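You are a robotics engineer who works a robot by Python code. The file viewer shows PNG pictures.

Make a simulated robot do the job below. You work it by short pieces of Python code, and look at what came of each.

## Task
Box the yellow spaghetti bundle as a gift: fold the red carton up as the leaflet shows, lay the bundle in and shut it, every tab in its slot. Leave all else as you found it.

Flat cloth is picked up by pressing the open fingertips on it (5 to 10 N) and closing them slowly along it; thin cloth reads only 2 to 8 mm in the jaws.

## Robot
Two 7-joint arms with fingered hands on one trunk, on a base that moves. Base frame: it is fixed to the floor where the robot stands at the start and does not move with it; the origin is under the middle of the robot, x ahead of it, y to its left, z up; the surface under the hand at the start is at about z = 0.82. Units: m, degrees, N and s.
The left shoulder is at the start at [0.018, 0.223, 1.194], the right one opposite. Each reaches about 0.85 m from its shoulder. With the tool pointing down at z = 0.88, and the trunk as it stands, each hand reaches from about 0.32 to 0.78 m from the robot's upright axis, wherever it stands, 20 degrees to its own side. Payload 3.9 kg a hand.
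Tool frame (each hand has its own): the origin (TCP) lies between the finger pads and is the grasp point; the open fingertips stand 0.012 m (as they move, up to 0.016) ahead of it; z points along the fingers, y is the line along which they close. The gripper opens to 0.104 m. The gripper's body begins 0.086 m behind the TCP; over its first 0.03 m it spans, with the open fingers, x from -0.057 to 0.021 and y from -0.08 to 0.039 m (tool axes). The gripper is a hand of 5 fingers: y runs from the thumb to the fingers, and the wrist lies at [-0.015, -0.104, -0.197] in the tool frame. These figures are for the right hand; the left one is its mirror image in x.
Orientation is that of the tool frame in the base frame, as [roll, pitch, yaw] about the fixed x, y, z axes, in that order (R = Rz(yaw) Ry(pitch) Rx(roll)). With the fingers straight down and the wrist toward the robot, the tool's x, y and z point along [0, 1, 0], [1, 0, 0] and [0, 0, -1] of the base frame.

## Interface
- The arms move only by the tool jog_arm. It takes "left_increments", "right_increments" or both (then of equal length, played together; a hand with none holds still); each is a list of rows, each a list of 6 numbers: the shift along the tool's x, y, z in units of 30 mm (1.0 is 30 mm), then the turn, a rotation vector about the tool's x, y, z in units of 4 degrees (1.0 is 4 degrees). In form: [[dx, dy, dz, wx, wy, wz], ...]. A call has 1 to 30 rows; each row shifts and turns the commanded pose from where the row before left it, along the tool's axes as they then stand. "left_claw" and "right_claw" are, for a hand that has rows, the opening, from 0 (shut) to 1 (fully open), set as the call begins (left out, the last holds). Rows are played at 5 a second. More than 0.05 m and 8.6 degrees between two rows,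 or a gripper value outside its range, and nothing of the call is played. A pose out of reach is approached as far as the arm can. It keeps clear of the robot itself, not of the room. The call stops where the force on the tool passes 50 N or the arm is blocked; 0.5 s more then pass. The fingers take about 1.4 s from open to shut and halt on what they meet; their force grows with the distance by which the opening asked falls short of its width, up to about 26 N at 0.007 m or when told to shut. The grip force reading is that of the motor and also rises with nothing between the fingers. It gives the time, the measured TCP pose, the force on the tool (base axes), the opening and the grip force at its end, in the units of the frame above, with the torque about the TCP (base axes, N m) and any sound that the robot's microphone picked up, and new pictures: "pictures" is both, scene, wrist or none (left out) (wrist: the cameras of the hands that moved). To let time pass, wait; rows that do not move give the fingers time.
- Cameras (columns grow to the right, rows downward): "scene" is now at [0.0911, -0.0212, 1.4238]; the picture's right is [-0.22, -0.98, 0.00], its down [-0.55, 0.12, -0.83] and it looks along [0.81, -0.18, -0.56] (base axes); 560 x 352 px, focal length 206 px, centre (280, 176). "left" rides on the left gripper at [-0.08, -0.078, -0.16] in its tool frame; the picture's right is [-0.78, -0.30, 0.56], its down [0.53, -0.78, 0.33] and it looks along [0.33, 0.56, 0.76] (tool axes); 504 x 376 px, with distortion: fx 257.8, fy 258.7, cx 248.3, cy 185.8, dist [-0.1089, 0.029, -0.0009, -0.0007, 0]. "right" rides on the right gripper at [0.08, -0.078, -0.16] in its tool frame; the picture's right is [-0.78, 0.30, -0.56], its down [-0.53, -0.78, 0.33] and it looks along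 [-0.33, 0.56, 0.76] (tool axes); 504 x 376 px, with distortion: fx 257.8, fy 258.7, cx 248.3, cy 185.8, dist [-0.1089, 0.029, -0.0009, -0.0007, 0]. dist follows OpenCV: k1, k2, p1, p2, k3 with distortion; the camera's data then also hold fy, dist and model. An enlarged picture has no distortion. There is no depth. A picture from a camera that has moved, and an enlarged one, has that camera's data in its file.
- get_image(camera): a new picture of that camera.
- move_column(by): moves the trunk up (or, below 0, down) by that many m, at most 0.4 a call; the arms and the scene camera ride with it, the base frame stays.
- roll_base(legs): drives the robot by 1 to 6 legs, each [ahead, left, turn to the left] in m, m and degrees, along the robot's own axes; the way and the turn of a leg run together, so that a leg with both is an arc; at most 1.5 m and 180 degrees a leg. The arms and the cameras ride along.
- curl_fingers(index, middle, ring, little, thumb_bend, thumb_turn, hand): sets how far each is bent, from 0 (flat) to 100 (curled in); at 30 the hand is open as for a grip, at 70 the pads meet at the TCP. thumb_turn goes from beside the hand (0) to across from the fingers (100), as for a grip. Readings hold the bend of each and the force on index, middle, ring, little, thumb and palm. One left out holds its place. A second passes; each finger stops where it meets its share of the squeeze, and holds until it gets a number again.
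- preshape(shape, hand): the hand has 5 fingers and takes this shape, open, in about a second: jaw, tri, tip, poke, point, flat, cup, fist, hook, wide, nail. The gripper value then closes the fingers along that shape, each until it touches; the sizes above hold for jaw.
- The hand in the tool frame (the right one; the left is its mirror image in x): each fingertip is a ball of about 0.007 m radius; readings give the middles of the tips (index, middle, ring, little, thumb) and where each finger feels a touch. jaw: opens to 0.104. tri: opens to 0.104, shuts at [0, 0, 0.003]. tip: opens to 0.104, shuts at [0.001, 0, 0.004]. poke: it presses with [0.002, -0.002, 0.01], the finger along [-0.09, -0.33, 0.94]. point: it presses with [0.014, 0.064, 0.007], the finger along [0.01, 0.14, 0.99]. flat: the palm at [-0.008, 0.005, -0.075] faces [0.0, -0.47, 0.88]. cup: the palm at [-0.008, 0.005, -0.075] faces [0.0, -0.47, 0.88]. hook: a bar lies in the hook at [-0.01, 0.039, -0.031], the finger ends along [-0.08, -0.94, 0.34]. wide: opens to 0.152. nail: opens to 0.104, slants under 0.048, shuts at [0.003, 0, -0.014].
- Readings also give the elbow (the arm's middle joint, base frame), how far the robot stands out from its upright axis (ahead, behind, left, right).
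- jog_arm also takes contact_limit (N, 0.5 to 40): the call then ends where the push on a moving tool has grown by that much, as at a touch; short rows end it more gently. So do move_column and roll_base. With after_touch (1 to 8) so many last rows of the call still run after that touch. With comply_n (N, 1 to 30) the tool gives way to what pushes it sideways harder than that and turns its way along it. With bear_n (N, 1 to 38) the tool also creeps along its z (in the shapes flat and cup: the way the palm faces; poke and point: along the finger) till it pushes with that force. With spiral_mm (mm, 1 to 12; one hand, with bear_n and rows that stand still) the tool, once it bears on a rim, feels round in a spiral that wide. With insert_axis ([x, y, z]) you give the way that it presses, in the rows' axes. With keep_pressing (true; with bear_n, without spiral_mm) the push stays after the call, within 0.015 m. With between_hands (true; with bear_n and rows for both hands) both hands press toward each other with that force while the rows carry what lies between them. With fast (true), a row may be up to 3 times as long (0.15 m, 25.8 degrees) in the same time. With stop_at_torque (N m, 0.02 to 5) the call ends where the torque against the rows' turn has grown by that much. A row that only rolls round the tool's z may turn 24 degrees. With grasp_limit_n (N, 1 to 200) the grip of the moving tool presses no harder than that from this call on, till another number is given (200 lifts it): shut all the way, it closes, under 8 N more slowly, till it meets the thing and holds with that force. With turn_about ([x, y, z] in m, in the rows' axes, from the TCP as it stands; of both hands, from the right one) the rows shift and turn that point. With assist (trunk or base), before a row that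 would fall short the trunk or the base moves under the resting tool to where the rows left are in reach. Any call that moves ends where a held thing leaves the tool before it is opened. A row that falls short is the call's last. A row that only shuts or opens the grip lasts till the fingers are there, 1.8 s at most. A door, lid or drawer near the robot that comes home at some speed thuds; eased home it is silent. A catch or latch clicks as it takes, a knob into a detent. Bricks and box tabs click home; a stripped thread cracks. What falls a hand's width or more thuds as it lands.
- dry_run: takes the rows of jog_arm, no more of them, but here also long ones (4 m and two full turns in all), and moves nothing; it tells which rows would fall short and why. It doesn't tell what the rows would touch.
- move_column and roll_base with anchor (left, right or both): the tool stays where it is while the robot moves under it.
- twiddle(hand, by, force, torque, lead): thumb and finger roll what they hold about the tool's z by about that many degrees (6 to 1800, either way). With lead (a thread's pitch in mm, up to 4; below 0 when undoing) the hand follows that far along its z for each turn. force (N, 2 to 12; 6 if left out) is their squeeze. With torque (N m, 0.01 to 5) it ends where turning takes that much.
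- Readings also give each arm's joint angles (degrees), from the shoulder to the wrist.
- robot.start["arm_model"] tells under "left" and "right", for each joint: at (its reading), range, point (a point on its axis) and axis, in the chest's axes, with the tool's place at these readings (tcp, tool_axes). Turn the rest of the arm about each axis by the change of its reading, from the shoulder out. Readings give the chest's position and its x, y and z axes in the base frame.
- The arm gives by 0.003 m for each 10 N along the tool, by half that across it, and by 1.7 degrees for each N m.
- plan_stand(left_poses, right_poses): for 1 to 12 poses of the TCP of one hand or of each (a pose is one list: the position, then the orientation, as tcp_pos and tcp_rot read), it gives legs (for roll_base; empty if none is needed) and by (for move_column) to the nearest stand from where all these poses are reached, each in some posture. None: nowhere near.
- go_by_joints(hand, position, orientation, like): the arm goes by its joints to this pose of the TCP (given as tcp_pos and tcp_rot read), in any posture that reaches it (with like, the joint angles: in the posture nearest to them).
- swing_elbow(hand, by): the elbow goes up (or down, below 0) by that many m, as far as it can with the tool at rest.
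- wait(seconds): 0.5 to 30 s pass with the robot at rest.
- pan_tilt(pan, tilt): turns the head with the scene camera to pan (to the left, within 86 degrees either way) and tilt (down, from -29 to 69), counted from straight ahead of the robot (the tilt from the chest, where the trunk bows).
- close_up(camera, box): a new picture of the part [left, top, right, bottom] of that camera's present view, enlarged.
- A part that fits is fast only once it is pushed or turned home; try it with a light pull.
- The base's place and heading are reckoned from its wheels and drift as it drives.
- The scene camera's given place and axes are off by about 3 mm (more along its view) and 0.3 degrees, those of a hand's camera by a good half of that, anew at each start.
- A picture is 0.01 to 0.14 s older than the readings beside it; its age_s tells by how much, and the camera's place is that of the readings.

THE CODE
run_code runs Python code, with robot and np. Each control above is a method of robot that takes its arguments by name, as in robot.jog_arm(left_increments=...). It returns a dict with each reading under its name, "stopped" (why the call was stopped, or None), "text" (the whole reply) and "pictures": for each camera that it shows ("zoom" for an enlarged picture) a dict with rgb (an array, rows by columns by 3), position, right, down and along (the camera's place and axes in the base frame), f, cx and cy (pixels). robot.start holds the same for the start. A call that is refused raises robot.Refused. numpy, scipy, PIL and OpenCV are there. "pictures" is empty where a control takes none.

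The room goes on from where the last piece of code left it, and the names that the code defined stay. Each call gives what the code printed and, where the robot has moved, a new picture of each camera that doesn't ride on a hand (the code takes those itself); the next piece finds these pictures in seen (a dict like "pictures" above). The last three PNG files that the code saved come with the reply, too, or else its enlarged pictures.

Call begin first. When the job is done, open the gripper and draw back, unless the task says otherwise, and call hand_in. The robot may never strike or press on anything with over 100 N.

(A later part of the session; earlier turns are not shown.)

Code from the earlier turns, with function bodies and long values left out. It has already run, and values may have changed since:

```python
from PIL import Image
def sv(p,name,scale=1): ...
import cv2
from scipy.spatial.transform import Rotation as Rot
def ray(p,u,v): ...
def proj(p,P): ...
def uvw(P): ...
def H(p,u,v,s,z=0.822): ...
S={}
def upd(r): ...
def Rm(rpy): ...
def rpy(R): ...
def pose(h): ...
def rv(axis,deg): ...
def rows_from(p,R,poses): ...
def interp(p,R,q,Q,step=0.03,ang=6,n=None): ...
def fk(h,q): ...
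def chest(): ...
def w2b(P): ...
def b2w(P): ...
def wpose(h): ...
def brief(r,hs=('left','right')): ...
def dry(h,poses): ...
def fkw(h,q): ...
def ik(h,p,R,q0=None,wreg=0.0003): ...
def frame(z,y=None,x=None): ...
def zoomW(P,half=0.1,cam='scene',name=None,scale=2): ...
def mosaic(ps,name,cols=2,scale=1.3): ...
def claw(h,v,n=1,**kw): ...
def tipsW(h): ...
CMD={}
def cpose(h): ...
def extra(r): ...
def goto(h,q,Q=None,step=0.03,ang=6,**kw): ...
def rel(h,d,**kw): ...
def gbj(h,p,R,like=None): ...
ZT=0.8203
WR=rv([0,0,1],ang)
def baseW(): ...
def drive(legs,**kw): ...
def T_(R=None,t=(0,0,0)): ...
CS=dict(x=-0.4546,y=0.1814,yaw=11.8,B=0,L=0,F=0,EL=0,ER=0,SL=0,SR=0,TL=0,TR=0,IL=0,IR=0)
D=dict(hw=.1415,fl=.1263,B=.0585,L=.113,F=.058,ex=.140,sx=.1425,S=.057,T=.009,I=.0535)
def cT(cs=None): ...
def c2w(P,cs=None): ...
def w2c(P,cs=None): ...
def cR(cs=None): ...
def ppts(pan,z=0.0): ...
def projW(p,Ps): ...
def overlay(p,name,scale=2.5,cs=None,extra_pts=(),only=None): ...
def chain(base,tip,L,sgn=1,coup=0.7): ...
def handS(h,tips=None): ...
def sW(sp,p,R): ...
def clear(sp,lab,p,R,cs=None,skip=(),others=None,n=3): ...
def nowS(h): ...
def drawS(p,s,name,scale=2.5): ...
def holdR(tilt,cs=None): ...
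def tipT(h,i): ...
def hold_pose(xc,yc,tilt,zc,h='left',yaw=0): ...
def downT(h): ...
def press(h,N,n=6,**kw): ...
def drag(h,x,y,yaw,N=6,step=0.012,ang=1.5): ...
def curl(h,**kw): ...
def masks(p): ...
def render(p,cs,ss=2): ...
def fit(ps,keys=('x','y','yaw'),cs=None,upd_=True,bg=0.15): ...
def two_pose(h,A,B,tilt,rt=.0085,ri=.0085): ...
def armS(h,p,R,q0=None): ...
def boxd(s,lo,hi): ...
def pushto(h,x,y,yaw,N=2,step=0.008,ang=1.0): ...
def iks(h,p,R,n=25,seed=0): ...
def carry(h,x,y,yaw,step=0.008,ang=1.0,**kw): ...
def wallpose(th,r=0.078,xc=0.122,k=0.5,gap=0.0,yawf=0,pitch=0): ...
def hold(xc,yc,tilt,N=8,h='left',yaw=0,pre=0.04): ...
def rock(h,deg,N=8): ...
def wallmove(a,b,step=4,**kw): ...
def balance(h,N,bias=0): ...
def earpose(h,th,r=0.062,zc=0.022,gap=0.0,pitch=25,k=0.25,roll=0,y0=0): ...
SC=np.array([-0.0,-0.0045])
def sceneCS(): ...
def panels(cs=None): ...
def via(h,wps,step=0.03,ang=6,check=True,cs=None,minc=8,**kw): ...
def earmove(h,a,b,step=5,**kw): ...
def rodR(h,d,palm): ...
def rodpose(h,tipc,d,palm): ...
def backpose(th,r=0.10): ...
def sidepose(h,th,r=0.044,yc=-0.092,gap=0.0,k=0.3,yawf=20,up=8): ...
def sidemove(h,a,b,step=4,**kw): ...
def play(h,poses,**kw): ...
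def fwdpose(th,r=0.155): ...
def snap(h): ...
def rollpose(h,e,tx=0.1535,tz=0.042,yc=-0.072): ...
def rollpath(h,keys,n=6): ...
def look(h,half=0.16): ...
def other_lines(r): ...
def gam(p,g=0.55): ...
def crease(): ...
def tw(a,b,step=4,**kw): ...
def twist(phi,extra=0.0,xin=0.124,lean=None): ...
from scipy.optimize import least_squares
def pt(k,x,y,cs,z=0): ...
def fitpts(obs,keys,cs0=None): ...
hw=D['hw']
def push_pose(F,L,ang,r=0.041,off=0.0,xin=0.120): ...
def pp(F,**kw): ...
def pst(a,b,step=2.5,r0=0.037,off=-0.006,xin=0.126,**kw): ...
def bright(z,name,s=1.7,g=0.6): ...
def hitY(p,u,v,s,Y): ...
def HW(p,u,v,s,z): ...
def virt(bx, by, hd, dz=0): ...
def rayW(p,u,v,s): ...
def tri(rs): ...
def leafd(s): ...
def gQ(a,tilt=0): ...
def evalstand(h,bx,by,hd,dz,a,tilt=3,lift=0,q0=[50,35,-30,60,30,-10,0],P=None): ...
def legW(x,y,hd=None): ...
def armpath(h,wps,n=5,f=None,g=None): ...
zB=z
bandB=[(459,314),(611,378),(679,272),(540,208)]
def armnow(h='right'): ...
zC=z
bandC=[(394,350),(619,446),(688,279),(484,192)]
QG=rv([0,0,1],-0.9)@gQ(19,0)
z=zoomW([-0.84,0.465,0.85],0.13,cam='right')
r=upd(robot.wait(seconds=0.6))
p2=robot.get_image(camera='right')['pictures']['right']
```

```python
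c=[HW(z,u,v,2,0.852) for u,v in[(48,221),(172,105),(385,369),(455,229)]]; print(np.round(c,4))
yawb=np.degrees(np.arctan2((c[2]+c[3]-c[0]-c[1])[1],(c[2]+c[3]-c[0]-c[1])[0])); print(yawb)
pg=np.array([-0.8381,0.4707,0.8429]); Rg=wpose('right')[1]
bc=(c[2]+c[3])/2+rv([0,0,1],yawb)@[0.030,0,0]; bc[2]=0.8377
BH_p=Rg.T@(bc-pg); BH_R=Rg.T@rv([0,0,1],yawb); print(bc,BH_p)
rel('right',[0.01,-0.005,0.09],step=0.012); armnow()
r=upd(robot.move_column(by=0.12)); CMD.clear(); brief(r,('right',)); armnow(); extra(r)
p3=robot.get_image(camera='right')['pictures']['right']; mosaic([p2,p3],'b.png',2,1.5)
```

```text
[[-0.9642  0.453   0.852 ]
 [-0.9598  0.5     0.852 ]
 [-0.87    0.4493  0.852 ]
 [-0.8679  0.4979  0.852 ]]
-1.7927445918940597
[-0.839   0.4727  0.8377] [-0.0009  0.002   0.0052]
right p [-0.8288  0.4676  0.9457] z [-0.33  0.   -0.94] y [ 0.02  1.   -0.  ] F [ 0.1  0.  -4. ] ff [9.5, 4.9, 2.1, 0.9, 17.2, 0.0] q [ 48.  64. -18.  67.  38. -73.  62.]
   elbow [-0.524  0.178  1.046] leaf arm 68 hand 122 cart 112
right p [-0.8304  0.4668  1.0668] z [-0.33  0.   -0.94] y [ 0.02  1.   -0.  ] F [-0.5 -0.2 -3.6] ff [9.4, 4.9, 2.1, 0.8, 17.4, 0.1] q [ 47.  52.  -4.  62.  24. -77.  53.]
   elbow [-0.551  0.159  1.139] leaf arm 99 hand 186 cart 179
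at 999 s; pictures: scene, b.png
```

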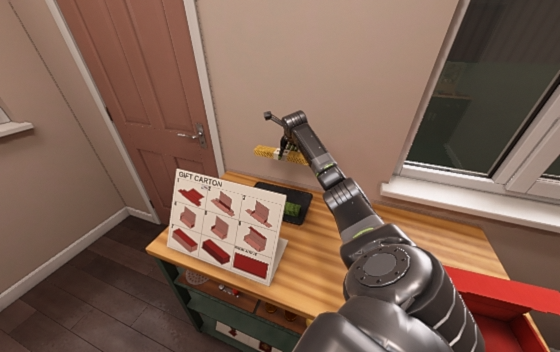

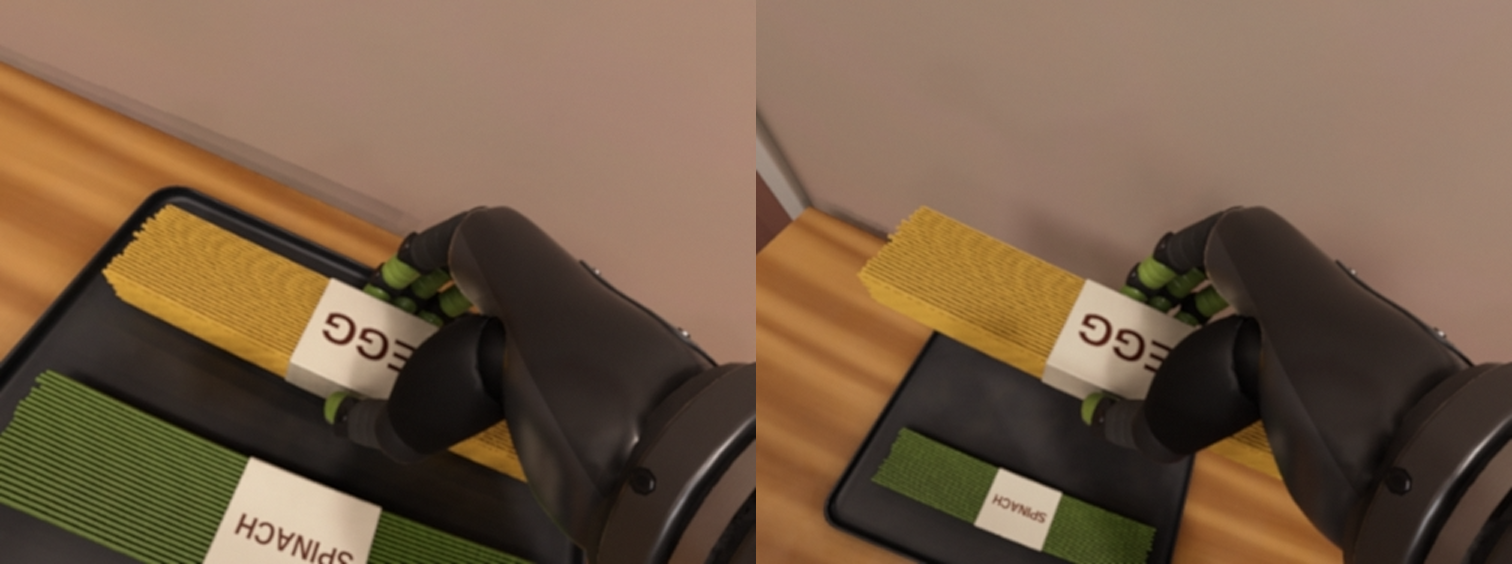

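```python
p,R=cpose('right')
via('right',[([-0.79,0.44,1.13],R),([-0.66,0.38,1.14],R)],step=0.02); armnow()
r=drive([legW(-0.36,-0.54)]); brief(r,('right',)); extra(r); armnow()
```

```text
min clear (246.4, 'table', 'ring3') at 0 / 12
right p [-0.6587  0.3817  1.1391] z [-0.33  0.   -0.94] y [ 0.02  1.   -0.  ] F [-0.   0.4 -2.5] ff [9.5, 4.7, 2.1, 0.6, 17.4, 0.0] q [   7.   58.   43.  102.   34. -102.   50.]
   elbow [-0.427  0.138  1.1  ] leaf arm 214 hand 169 cart 60
None base (array([-0.36  , -0.5391,  0.    ]), np.float64(68.93964318244655))
right p [-0.4515  0.1944  1.1414] z [-0.32  0.01 -0.95] y [0.02 1.   0.  ] F [-0.4  0.1 -3.6] ff [9.0, 4.3, 2.6, 0.5, 16.4, 0.1] q [   7.   58.   43.  102.   34. -102.   50.]
   elbow [-0.224 -0.05   1.101] leaf arm 396 hand 275 cart 62
at 1005 s; pictures: scene
```

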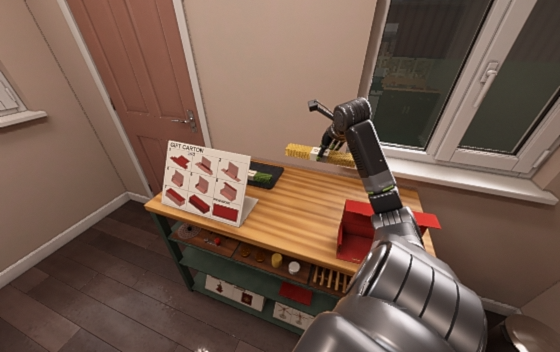

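```python
r=drive([[0,0,-23]]); brief(r,('right',)); armnow()
via('right',[([-0.21,0.06,1.13],Rg)],step=0.02,ang=4); armnow()
r=drive([[0,0,-23]],anchor='right'); brief(r,('right',)); armnow(); extra(r)
r=drive([[0,0,-22]],anchor='right'); brief(r); armnow(); extra(r)
r=upd(robot.pan_tilt(pan=-12,tilt=40))
```

```text
None base (array([-0.3614, -0.5384,  0.    ]), np.float64(45.939643182446545))
right p [-0.1563  0.1713  1.1399] z [-0.29  0.13 -0.95] y [0.41 0.91 0.  ] F [ 0.1  0.3 -3.7] ff [9.1, 4.3, 2.7, 0.5, 16.5, 0.1] q [   7.   58.   43.  102.   34. -102.   50.]
   elbow [-0.04  -0.145  1.102] leaf arm 620 hand 558 cart 136
min clear (118.3, 'F', 'ring3') at 6 / 7
right p [-0.209   0.0593  1.1305] z [-0.32  0.   -0.95] y [0.01 1.   0.  ] F [-0.6 -0.7 -3.5] ff [9.0, 4.3, 2.6, 0.5, 16.3, 0.1] q [ -13.   54.   58.  122.   57. -102.   46.]
   elbow [ 0.    -0.197  1.084] leaf arm 638 hand 524 cart 180
None base (array([-0.3609, -0.5389,  0.    ]), np.float64(32.53964318244654))
right p [-0.2098  0.061   1.1299] z [-0.33 -0.   -0.94] y [ 0.02  1.   -0.01] F [ 0.5  0.7 -3. ] ff [9.4, 4.2, 2.3, 1.1, 17.0, 0.0] q [  4.  75.  18. 115.  65. -80.  59.]
   elbow [ 0.075 -0.223  1.184] leaf arm 637 hand 522 cart 247
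  !! cut short: leg 1
None base (array([-0.3611, -0.5433,  0.    ]), np.float64(9.939643182446545))
left p [-0.662  -0.0735  1.0204] z [-0.1   0.56 -0.82] y [-0.14  0.81  0.57] F [0.4 0.6 0.1] ff [0.1, 0.1, 0.0, 0.1, 0.1, 0.0] q [  8.   9.  -4. 124.  -0. -60.  10.]
right p [-0.2087  0.0604  1.129 ] z [-0.33  0.   -0.94] y [ 0.03  1.   -0.  ] F [-0.3  0.1 -3.9] ff [9.7, 4.3, 2.2, 1.6, 17.4, 0.1] q [ 58.  43. -31.  97.  52. -87.  48.]
   elbow [ 0.03  -0.238  1.142] leaf arm 638 hand 524 cart 234
at 1017 s; pictures: scene
```

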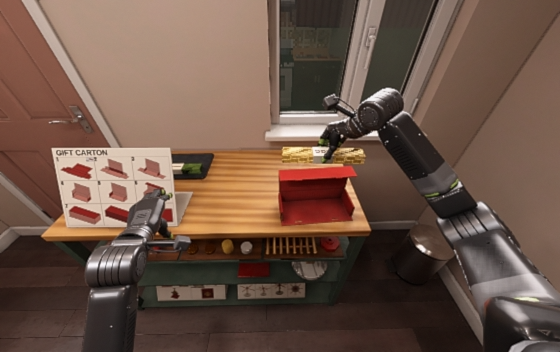

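```python
r=drive([[0,0,-10]],anchor='right')
r=drive([legW(-0.25,-0.52)],anchor='right'); brief(r); extra(r)
r=upd(robot.pan_tilt(pan=-3,tilt=42))
pz=zoomW(c2w([0.0,-0.05,0.07]),0.24); sv(pz,'a.png',2); overlay(pz,'b.png',2,sceneCS())
p2=robot.get_image(camera='right')['pictures']['right']; overlay(p2,'c.png',2)
```

```text
None base (array([-0.3632, -0.5369,  0.    ]), np.float64(0.23964318244654237))
None base (array([-0.2483, -0.5202,  0.    ]), np.float64(0.4396431824465452))
left p [-0.4672 -0.0128  1.0199] z [-0.01  0.57 -0.82] y [-0.01  0.82  0.57] F [-0.2  0.7 -0.1] ff [0.1, 0.0, 0.0, 0.0, 0.0, 0.0] q [  7.   9.  -4. 124.  -0. -60.  10.]
right p [-0.2128  0.0601  1.1287] z [-0.33  0.   -0.94] y [ 0.02  1.   -0.01] F [ 0.4 -0.3 -3.4] ff [9.5, 4.3, 2.1, 1.8, 17.7, 0.0] q [ 66.  17. -43.  89.  42. -89.  55.]
at 1023 s; pictures: scene, a.png, b.png, c.png
```

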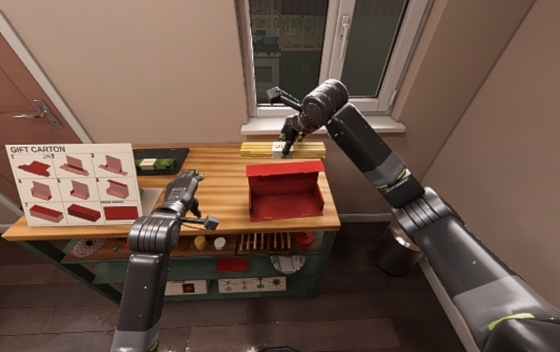

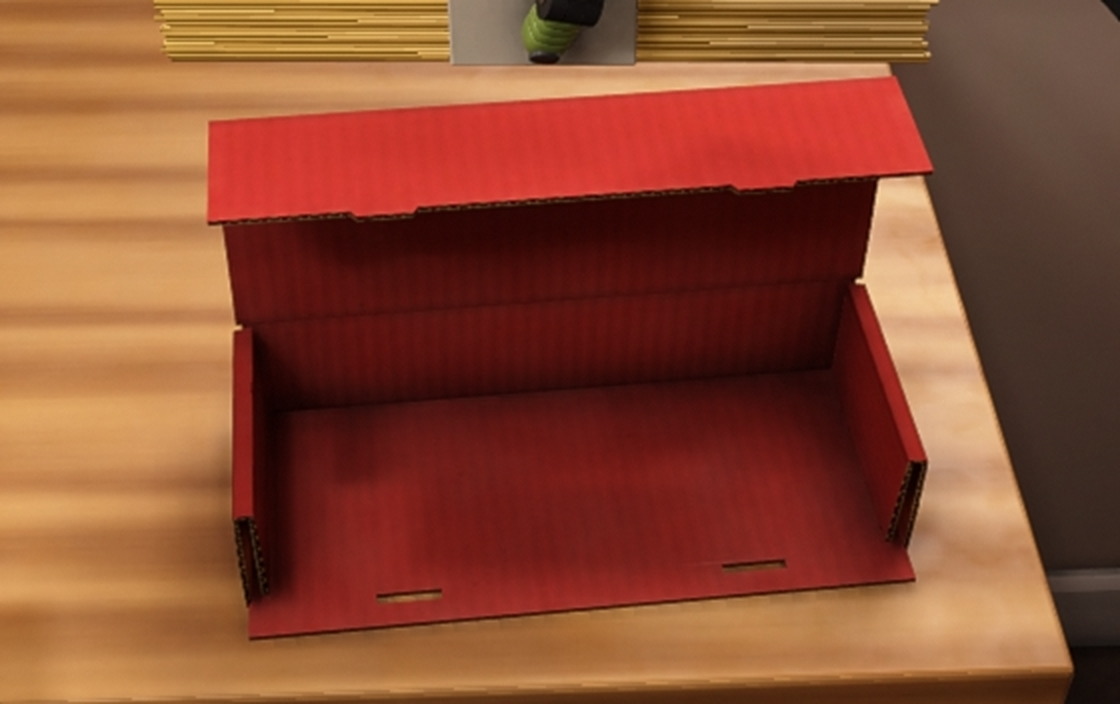

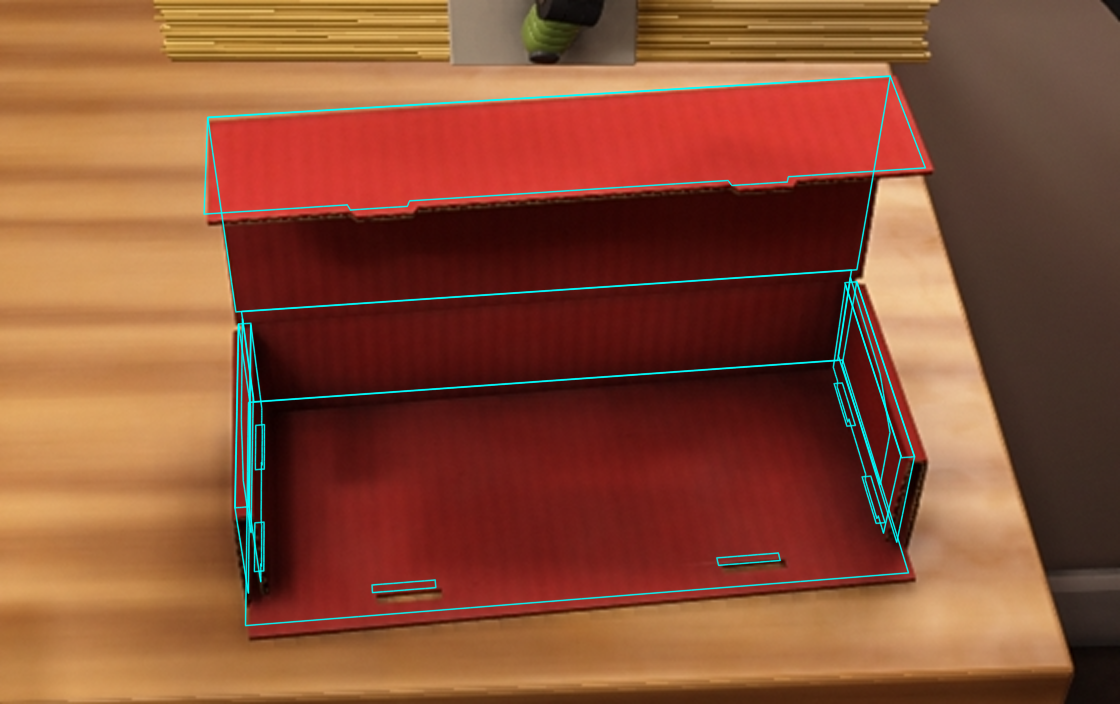

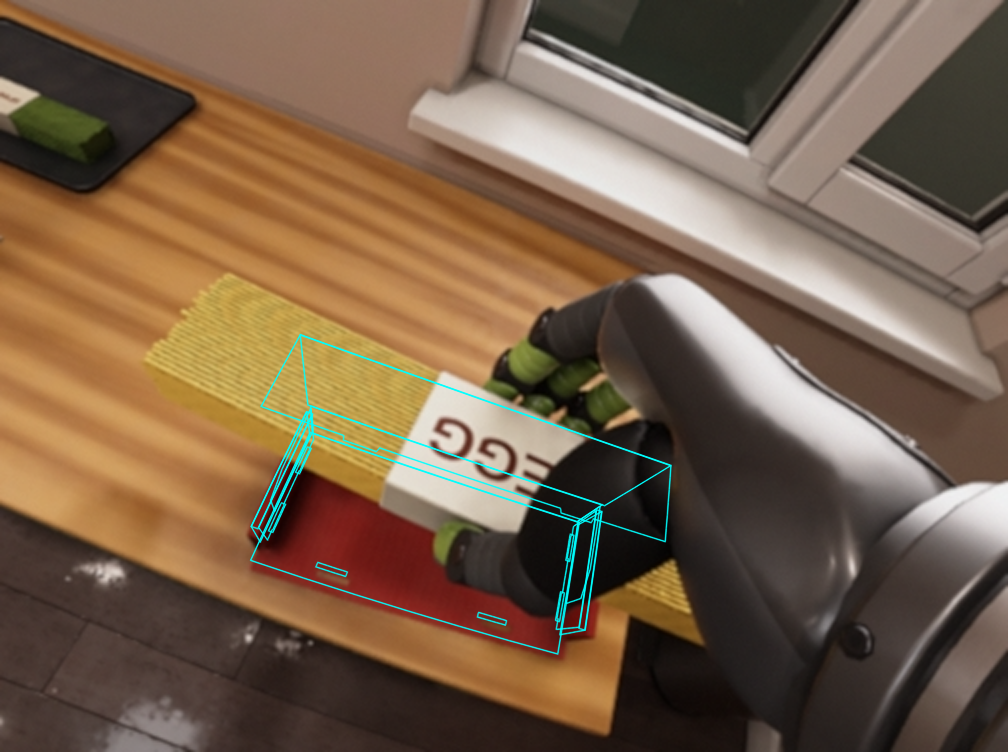

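```python
obs=[(pz,2,True,'floor',-hw,-D['fl'],249,637),(pz,2,True,'floor',hw,-D['fl'],915,579),(pz,2,True,'floor',-0.0745,-0.1125,409,597),(pz,2,True,'floor',0.0745,-0.1125,754,567),
(pz,2,True,'F',-hw,D['F'],207,222),(pz,2,True,'F',hw,D['F'],933,172),(pz,2,True,'F',-hw,0,209,123),(pz,2,True,'F',hw,0,895,78)]
c1=fitpts(obs,['x','y','yaw','L','F']); CS.update(c1)
def bundle(p=None,R=None):
    if p is None: p,R=wpose('right')
    return p+R@BH_p,R@BH_R
def bpose(xc,yc,zc):
    Rb=cR(); R=Rb@BH_R.T; return c2w([xc,yc,zc])-R@BH_p,R
def bedges(pic,name,s=2,off=(0,0,0),L=0.1235,Wd=0.0235,Hh=0.0145):
    c,Rb=bundle(); im=cv2.resize(pic['rgb'],None,fx=s,fy=s,interpolation=cv2.INTER_CUBIC)
    for l in(-L,-0.03,0.03,L):
        P=[c+off+Rb@[l,a*Wd,b*Hh] for a,b in((-1,-1),(-1,1),(1,1),(1,-1))]
        uv=(projW(pic,P)+0.5)*s-0.5; cv2.polylines(im,[np.round(uv*8).astype(np.int32)],True,(0,255,255),1,cv2.LINE_AA,3)
    Image.fromarray(im).save(name)
P1,Q1=bpose(0,-0.185,0.28); P2,Q2=bpose(0,-0.185,0.09)
print(P1,P2)
sp,lab=handS('right'); P3,Q3=bpose(0,-0.058,0.026); print(clear(sp,lab,P3,Q3,n=5))
armpath('right',[(P1,Q1),(P2,Q2),(bpose(0,-0.185,0.026)),(P3,Q3)])
```

```text
{'x': -0.2023, 'y': 0.1618, 'yaw': 3.3589, 'L': 2.3426, 'F': 90.4209} res mm [ 0.6  0.1 -0.4  0.3 -0.  -0.2 -0.  -0.   0.1  0.  -0.5 -0.1  0.1  0.1  0.1  0.2]
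[-0.1904 -0.0248  1.1055] [-0.1904 -0.0248  0.9155]
[(1.5, 'L', 'middle1'), (1.7, 'B', 'middle1'), (11.8, 'floor', 'ring3'), (14.8, 'table', 'ring3'), (20.7, 'F', 'wrist')]
[-0.2   0.02  1.12] [ 88.  35. -80. 100.  63. -68.  73.] 0 elb [ 0.14 -0.23  1.25] leaf 659 537 cart 270
[-0.19 -0.02  1.11] [ 86.  41. -79. 110.  62. -68.  75.] 0 elb [ 0.17 -0.25  1.24] leaf 685 555 cart 275
[-0.19 -0.02  1.04] [ 74.  40. -76. 110.  52. -66.  74.] 0 elb [ 0.17 -0.25  1.19] leaf 669 545 cart 221
[-0.19 -0.02  0.98] [ 61.  39. -71. 108.  43. -64.  71.] 0 elb [ 0.16 -0.27  1.13] leaf 653 538 cart 172
[-0.19 -0.02  0.92] [ 49.  35. -65. 103.  35. -60.  66.] 0 elb [ 0.15 -0.29  1.08] leaf 639 532 cart 131
[-0.19 -0.02  0.85] [ 38.  31. -60.  96.  29. -55.  60.] 0 elb [ 0.13 -0.32  1.04] leaf 626 528 cart 106
[-0.19  0.04  0.85] [ 46.  25. -61.  80.  36. -50.  53.] 0 elb [ 0.1  -0.28  1.06] leaf 605 522 cart 45
[-0.2   0.1   0.85] [ 54.  18. -64.  60.  46. -43.  43.] 0 elb [ 0.05 -0.25  1.08] leaf 587 510 cart -8
at 1023 s; pictures: none, as the robot has not moved
```

```python
via('right',[(P1,Q1),(P2,Q2)],step=0.02,ang=4)
r=upd(robot.move_column(by=-0.08,anchor='right')); CMD.clear(); brief(r); extra(r)
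pz=zoomW(c2w([0.0,-0.13,0.05]),0.20); bedges(pz,'a.png',2,off=np.array([SC[0],SC[1],0]))
p2=robot.get_image(camera='right')['pictures']['right']; bedges(p2,'b.png',2); overlay(p2,'c.png',2)
```

```text
min clear (65.9, 'F', 'middle1') at 11 / 15
right p [-0.1897 -0.026   0.9144] z [-0.33 -0.03 -0.94] y [-0.07  1.   -0.  ] F [ 0.6 -0.1 -3. ] ff [9.5, 4.2, 2.0, 1.7, 17.3, 0.1] q [ 36.  28. -48. 103.  30. -68.  54.]
left p [-0.4672 -0.0143  0.9404] z [-0.01  0.57 -0.82] y [-0.    0.82  0.57] F [-0.1  0.5  0. ] ff [0.0, 0.1, 0.0, 0.0, 0.0, 0.0] q [  8.   8.  -4. 127.  -0. -60.   9.]
right p [-0.1894 -0.0265  0.9154] z [-0.33 -0.02 -0.94] y [-0.07  1.   -0.  ] F [ 0.2 -0.  -3.1] ff [9.6, 4.6, 2.5, 1.3, 17.8, 0.1] q [ 45.  29. -45. 111.  36. -80.  57.]
at 1029 s; pictures: scene, a.png, b.png, c.png
```

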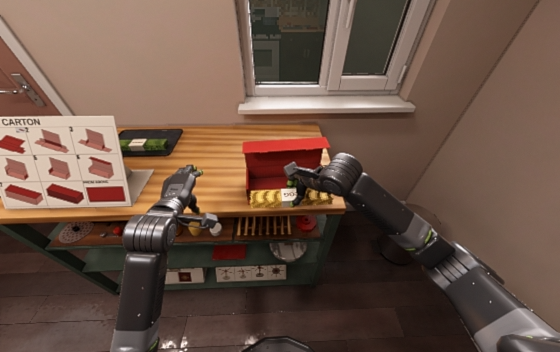

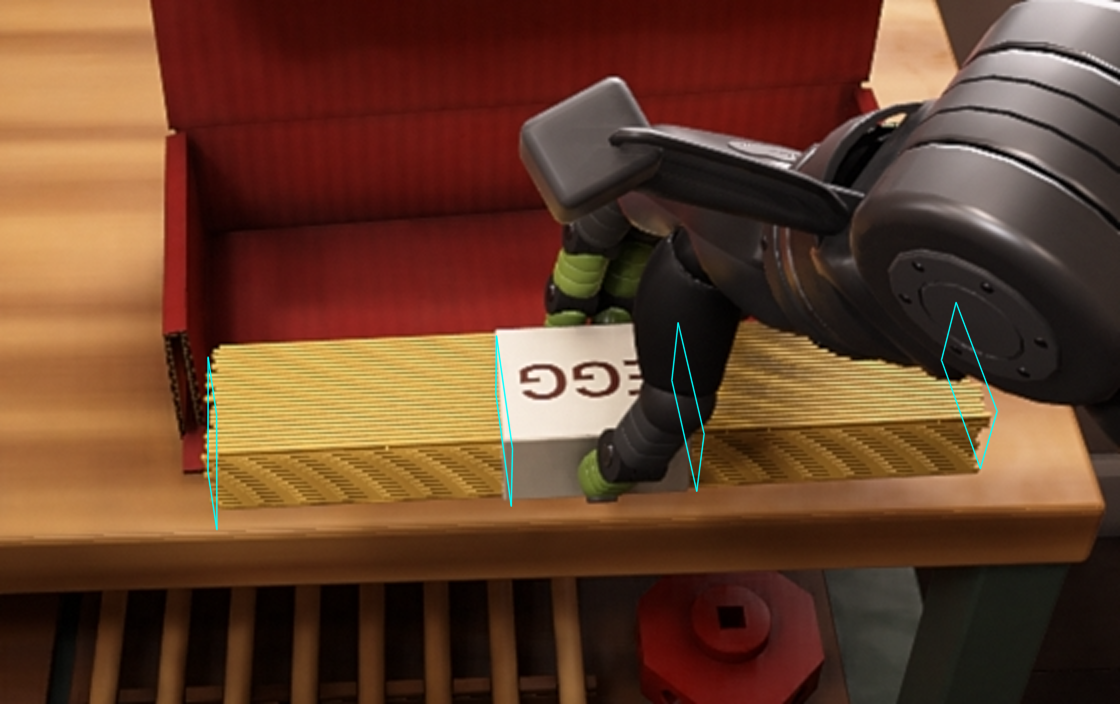

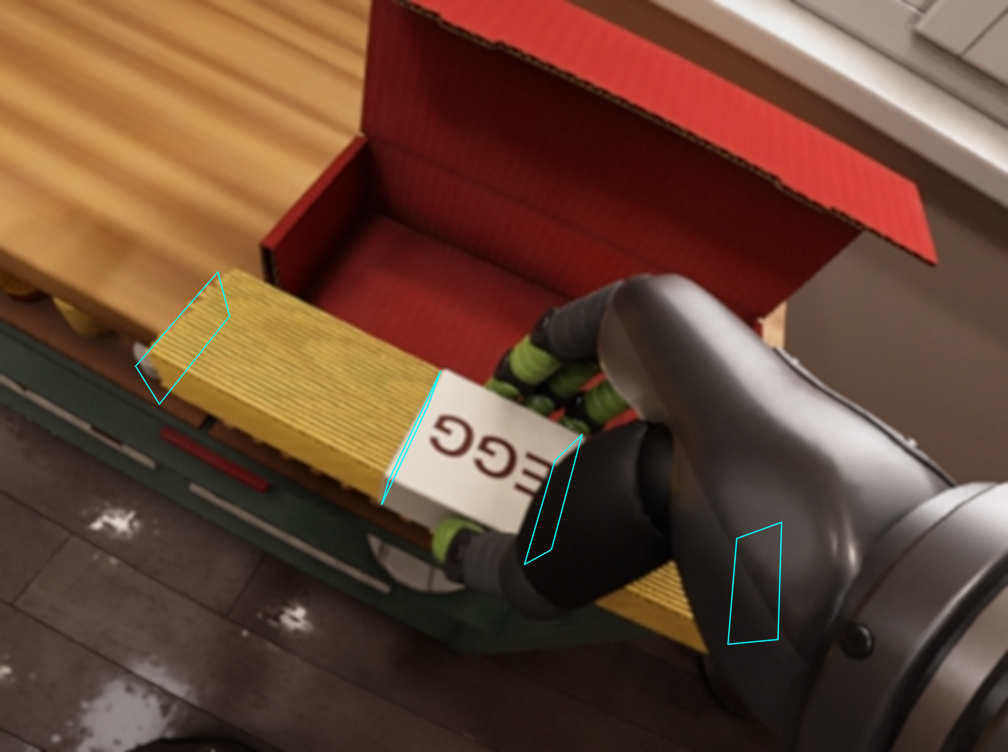

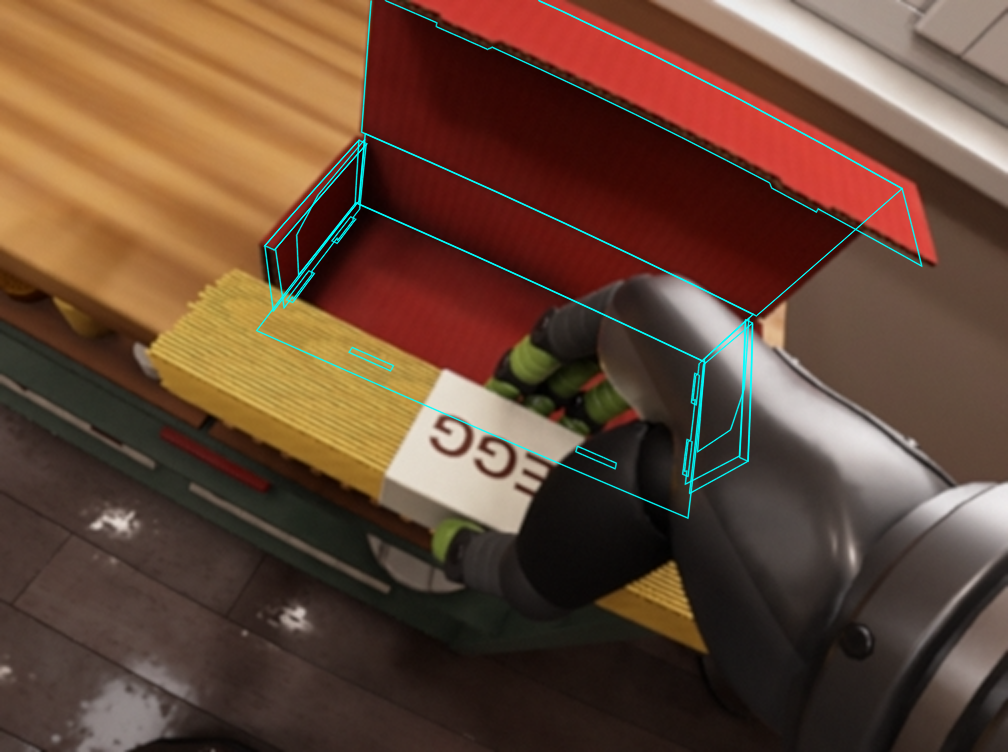

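```python
Lb,Wb,Hb=0.1235,0.0235,0.0145
ob=[(pz,1,(-Lb,Wb,Hb),213,347),(pz,1,(-Lb,-Wb,Hb),205,453),(pz,1,(-Lb,-Wb,-Hb),215,506),(pz,1,(Lb,-Wb,Hb),990,417),(pz,1,(Lb,-Wb,-Hb),980,473),(pz,1,(-.03,Wb,Hb),497,331),(pz,1,(-.03,-Wb,Hb),500,441),(pz,1,(-.03,-Wb,-Hb),505,498),(pz,1,(.03,-Wb,-Hb),690,488),
(p2,0,(-Lb,Wb,Hb),234,269),(p2,0,(-Lb,-Wb,Hb),148,349),(p2,0,(-.03,Wb,Hb),443,370),(p2,0,(-.03,-Wb,Hb),386,468),(p2,0,(-.03,-Wb,-Hb),381,498)]
c0,R0=bundle()
def resb(x):
    c=c0+x[:3]/1000; Rb=R0@Rot.from_rotvec(np.radians(x[3:6])).as_matrix(); out=[]
    for pic,sc,l,u,v in ob:
        P=c+Rb@np.array(l)+(np.r_[SC[0],SC[1],0]+x[6:9]/1000)*sc; uv=(projW(pic,P)[0]+0.5)*2-0.5
        dep=(w2b(P)-pic['position'])@pic['along']; out+=list((uv-[u,v])/2/pic['f']*dep*1000)
    return np.r_[out,x[6:9]*0.3,x[:3]*0.3]
s=least_squares(resb,np.zeros(9)); print(np.round(s.x,1),np.round(s.fun,1))
p,R=wpose('right'); BH_p=R.T@(c0+s.x[:3]/1000-p); BH_R=R.T@R0@Rot.from_rotvec(np.radians(s.x[3:6])).as_matrix()
P,Q=bpose(0,-0.145,0.028); print(P,Q[:,2],Q[:,1])
via('right',[bpose(0,-0.16,0.05),(P,Q)],step=0.012,ang=2,minc=5)
pz=zoomW(c2w([0.0,-0.11,0.03]),0.19); sv(pz,'a.png',2)
p2=robot.get_image(camera='right')['pictures']['right']; bedges(p2,'b.png',2)
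```

```text
[-0.6  0.9 -1.3 -2.1 -1.7 -3.5  0.   3.5 -1.9] [-0.  -1.  -0.6  0.  -0.1  1.9  0.7 -0.7 -0.4  0.5 -0.3 -0.2  0.8 -0.8 -0.1 -0.1  0.1  0.3  0.3 -0.8  0.8  0.2 -0.1 -0.3 -0.2  0.7 -0.5  0.   0.
  1.  -0.6 -0.2  0.3 -0.4]
[-0.1918  0.0142  0.8547] [-0.354  -0.0159 -0.9351] [-0.1347  0.9903  0.0341]
min clear (14.9, 'floor', 'ring3') at 6 / 7
right p [-0.1911  0.0152  0.8536] z [-0.35 -0.02 -0.94] y [-0.14  0.99  0.03] F [-0.1 -0.1 -3.6] ff [9.3, 4.6, 2.5, 1.4, 18.1, 0.1] q [ 42.  28. -46.  97.  37. -64.  46.]
at 1031 s; pictures: scene, a.png, b.png
```

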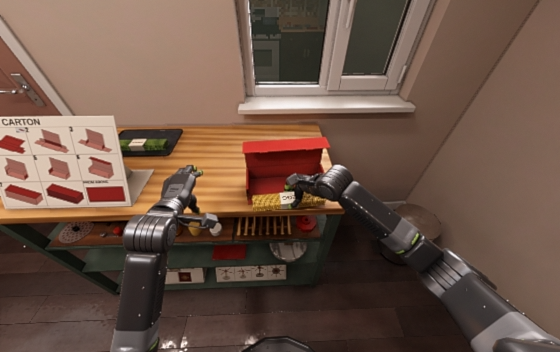

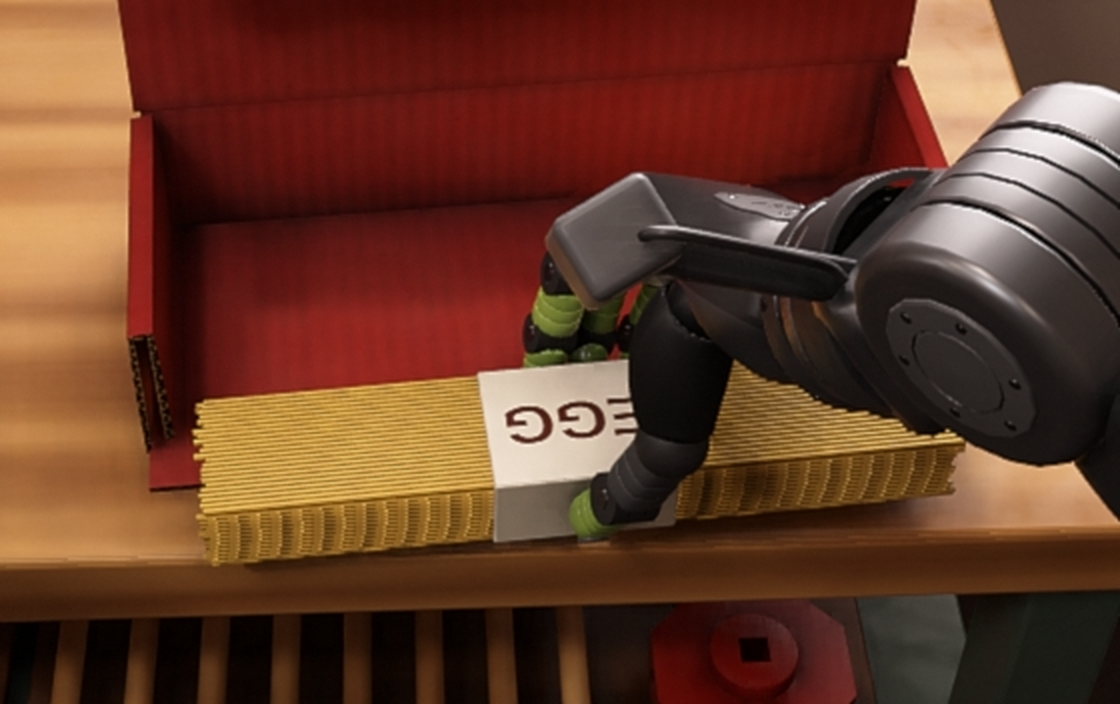

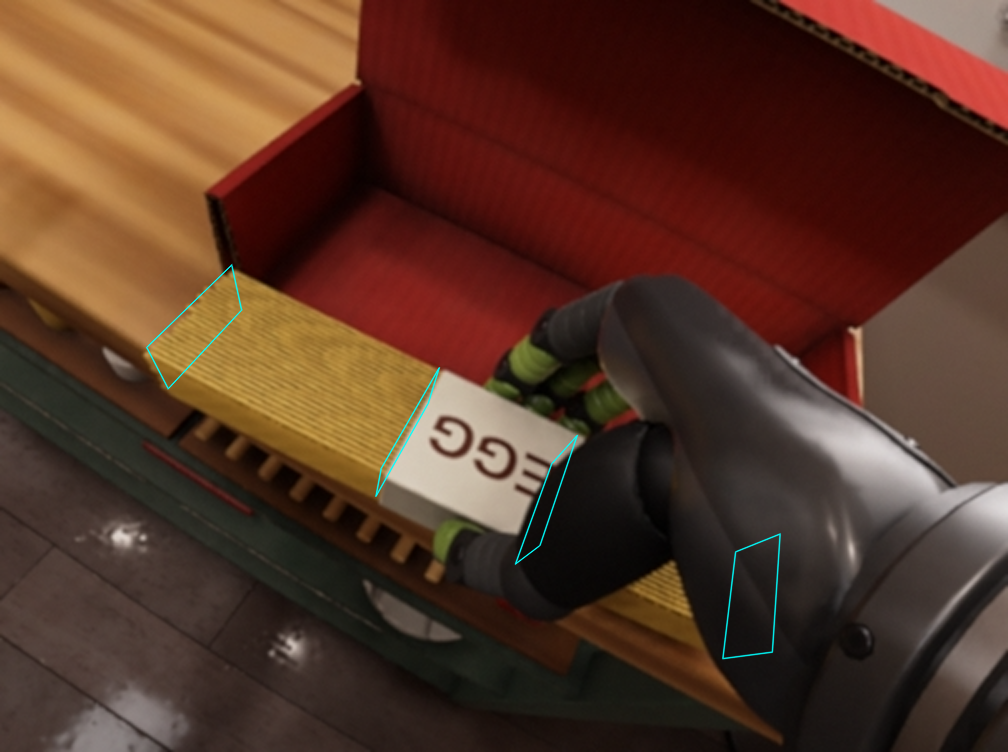

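```python
P,Q=bpose(0,-0.105,0.027)
r=goto('right',P,Q,step=0.005,contact_limit=2); extra(r)
pz=zoomW(c2w([0.0,-0.08,0.03]),0.19); sv(pz,'a.png',2)
P,Q=bpose(0,-0.070,0.027); sp,lab=handS('right'); print(clear(sp,lab,P,Q,n=4))
if not r['stopped']:
    r=goto('right',P,Q,step=0.005,contact_limit=2); extra(r)
pz=zoomW(c2w([0.0,-0.08,0.03]),0.19); sv(pz,'b.png',2)
p2=robot.get_image(camera='right')['pictures']['right']; overlay(p2,'c.png',2)
```

```text
right p [-0.1939  0.0554  0.8534] z [-0.35 -0.02 -0.94] y [-0.14  0.99  0.04] F [ 0.6 -0.4 -3.8] ff [8.8, 4.5, 2.8, 2.0, 18.3, 0.0] q [ 47.  24. -46.  87.  39. -61.  41.]
[(14.2, 'floor', 'ring3'), (14.9, 'L', 'middle1'), (15.5, 'B', 'middle1'), (17.2, 'table', 'ring3')]
right p [-0.1965  0.0904  0.8542] z [-0.35 -0.02 -0.94] y [-0.14  0.99  0.04] F [-0.6  0.5 -2.2] ff [9.2, 4.5, 2.6, 1.4, 17.7, 0.0] q [ 51.  20. -46.  77.  41. -59.  36.]
at 1035 s; pictures: scene, a.png, b.png, c.png
```

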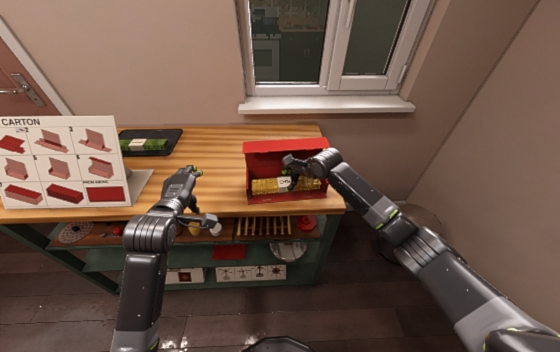

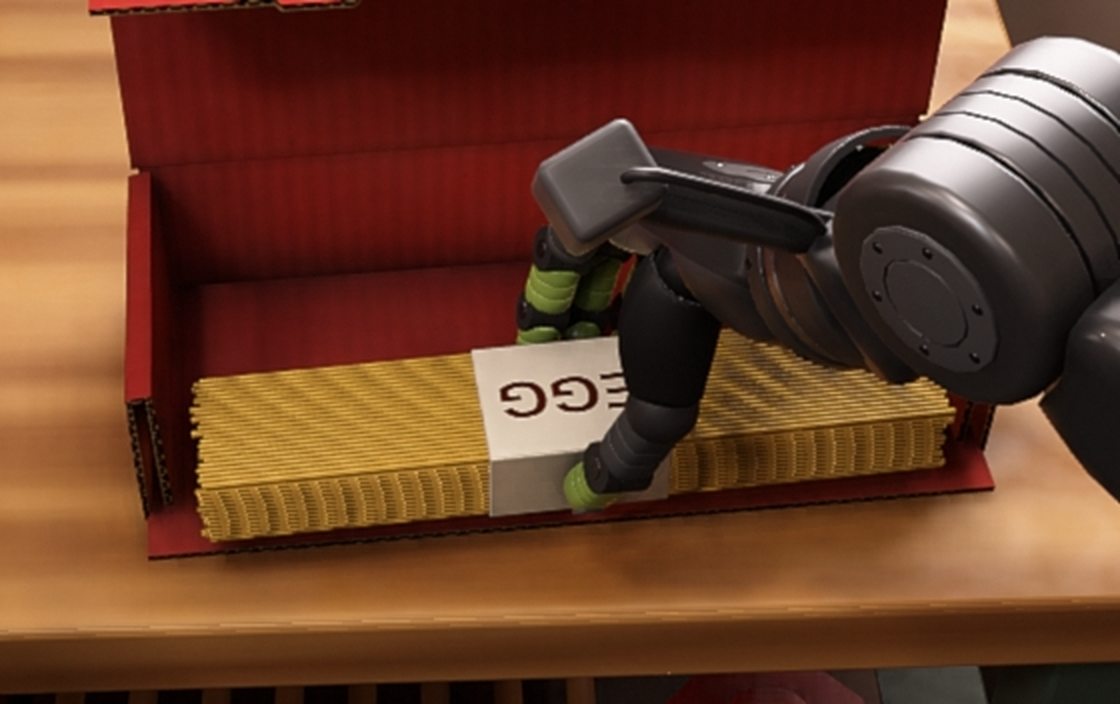

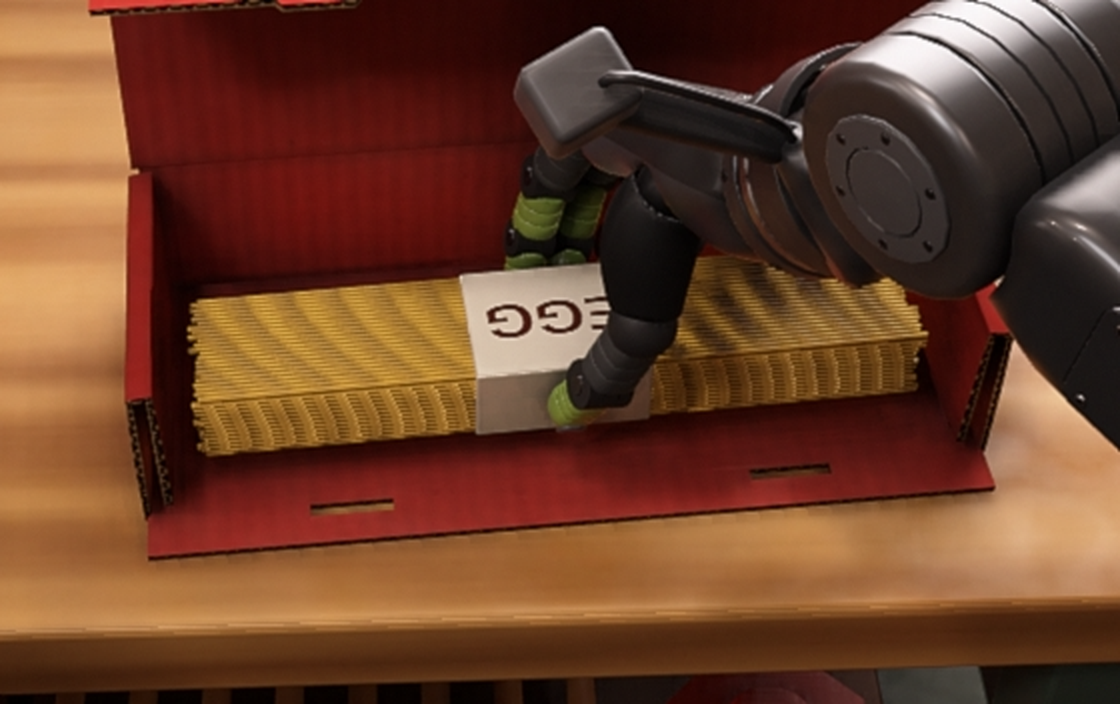

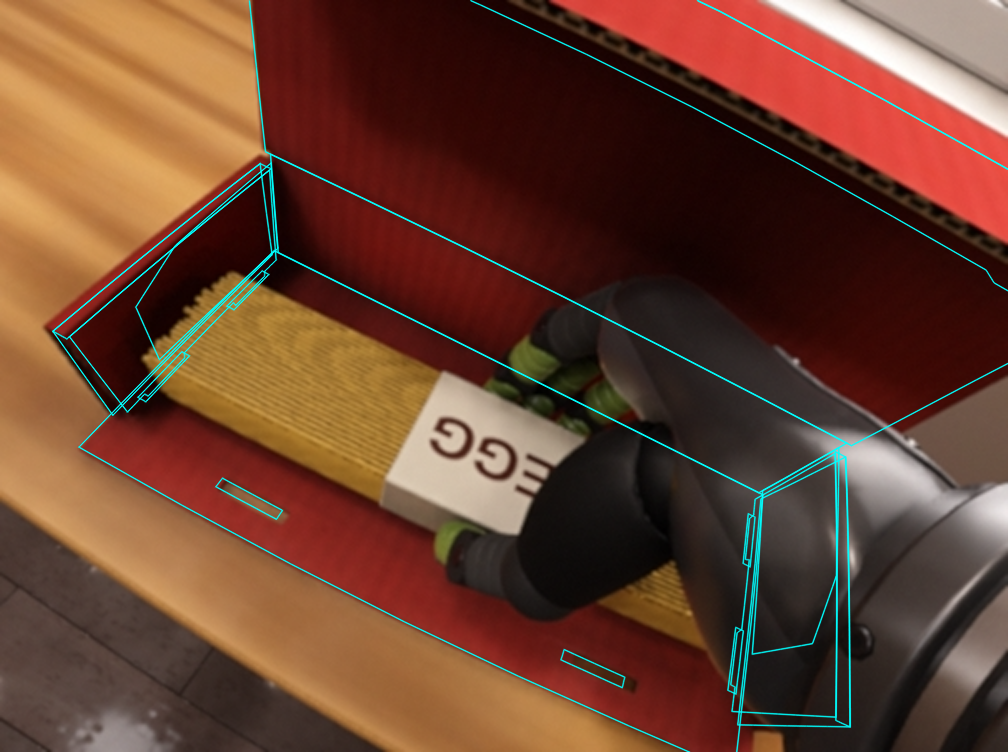

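```python
P,Q=bpose(0,-0.068,0.013)
r=goto('right',P,Q,step=0.001,contact_limit=3.5); extra(r)
r=upd(robot.wait(seconds=0.6)); brief(r,('right',)); print(w2c(bundle()[0]))
Fz=(WR.T@np.array(S['right_force']))[2]
if Fz>-1.0:
    r=claw('right',0.60,6); brief(r,('right',)); extra(r); print(S['right_finger_gap'])
pz=zoomW(c2w([0.0,-0.08,0.03]),0.19); sv(pz,'b.png',2)
```

```text
right p [-0.1963  0.0916  0.8417] z [-0.35 -0.02 -0.94] y [-0.14  0.99  0.03] F [ 0.8 -0.  -1.2] ff [9.5, 4.6, 2.4, 1.5, 17.9, 0.0] q [ 50.  19. -46.  76.  41. -57.  36.]
STOPPED stopped in row 15 (right hand): the force on the tool changed by as much as was asked; the commanded pose now lies on the row's line, as far along as the tool got
right p [-0.1963  0.0915  0.8417] z [-0.35 -0.02 -0.94] y [-0.14  0.99  0.03] F [ 0.1  0.4 -1.8] ff [9.5, 4.4, 2.4, 1.6, 17.9, 0.1] q [ 50.  20. -46.  76.  41. -57.  36.]
[ 0.     -0.0676  0.015 ]
at 1039 s; pictures: scene, b.png
```

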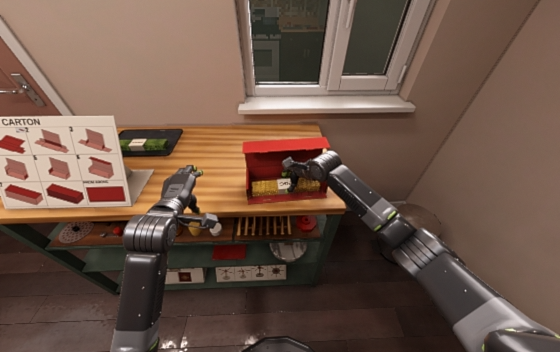

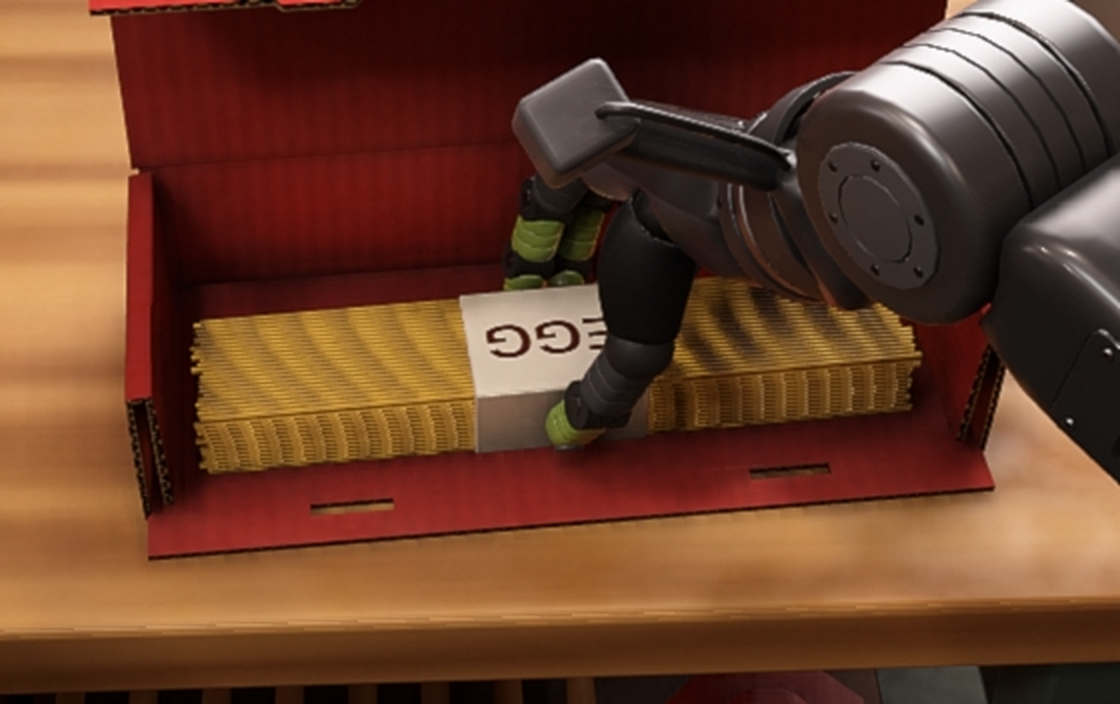

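```python
CMD.pop('right',None)
r=rel('right',[0,0,-0.001],step=0.0005)
r=claw('right',0.58,6); brief(r,('right',)); extra(r); print(S['right_finger_gap'])
CMD.pop('right',None); p,R=cpose('right'); sp,lab=handS('right')
for d in([0,0,0],[0,-0.002,0.028],[0.004,-0.06,0.036],[0.01,-0.12,0.06]): print(clear(sp,lab,p+d,R,n=3))
```

```text
right p [-0.1963  0.0916  0.8417] z [-0.35 -0.02 -0.94] y [-0.14  0.99  0.03] F [ 0.4 -0.1 -1.7] ff [9.3, 4.5, 2.4, 1.6, 17.9, 0.0] q [ 50.  20. -46.  76.  41. -57.  36.]
right p [-0.1972  0.0921  0.8415] z [-0.35 -0.02 -0.94] y [-0.14  0.99  0.04] F [-0.2 -1.3  1. ] ff [0.0, 0.0, 0.0, 0.0, 0.0, 0.1] q [ 50.  19. -46.  76.  41. -57.  36.]
0.0597
[(2.3, 'floor', 'ring3'), (5.3, 'table', 'ring3'), (7.0, 'B', 'middle1')]
[(8.7, 'L', 'middle1'), (13.1, 'F', 'palm'), (14.3, 'B', 'middle2')]
[(38.3, 'floor', 'ring3'), (41.3, 'table', 'ring3'), (43.3, 'F', 'middle1')]
[(65.3, 'table', 'ring3'), (66.4, 'floor', 'ring3'), (82.4, 'F', 'middle1')]
at 1042 s; pictures: scene
```

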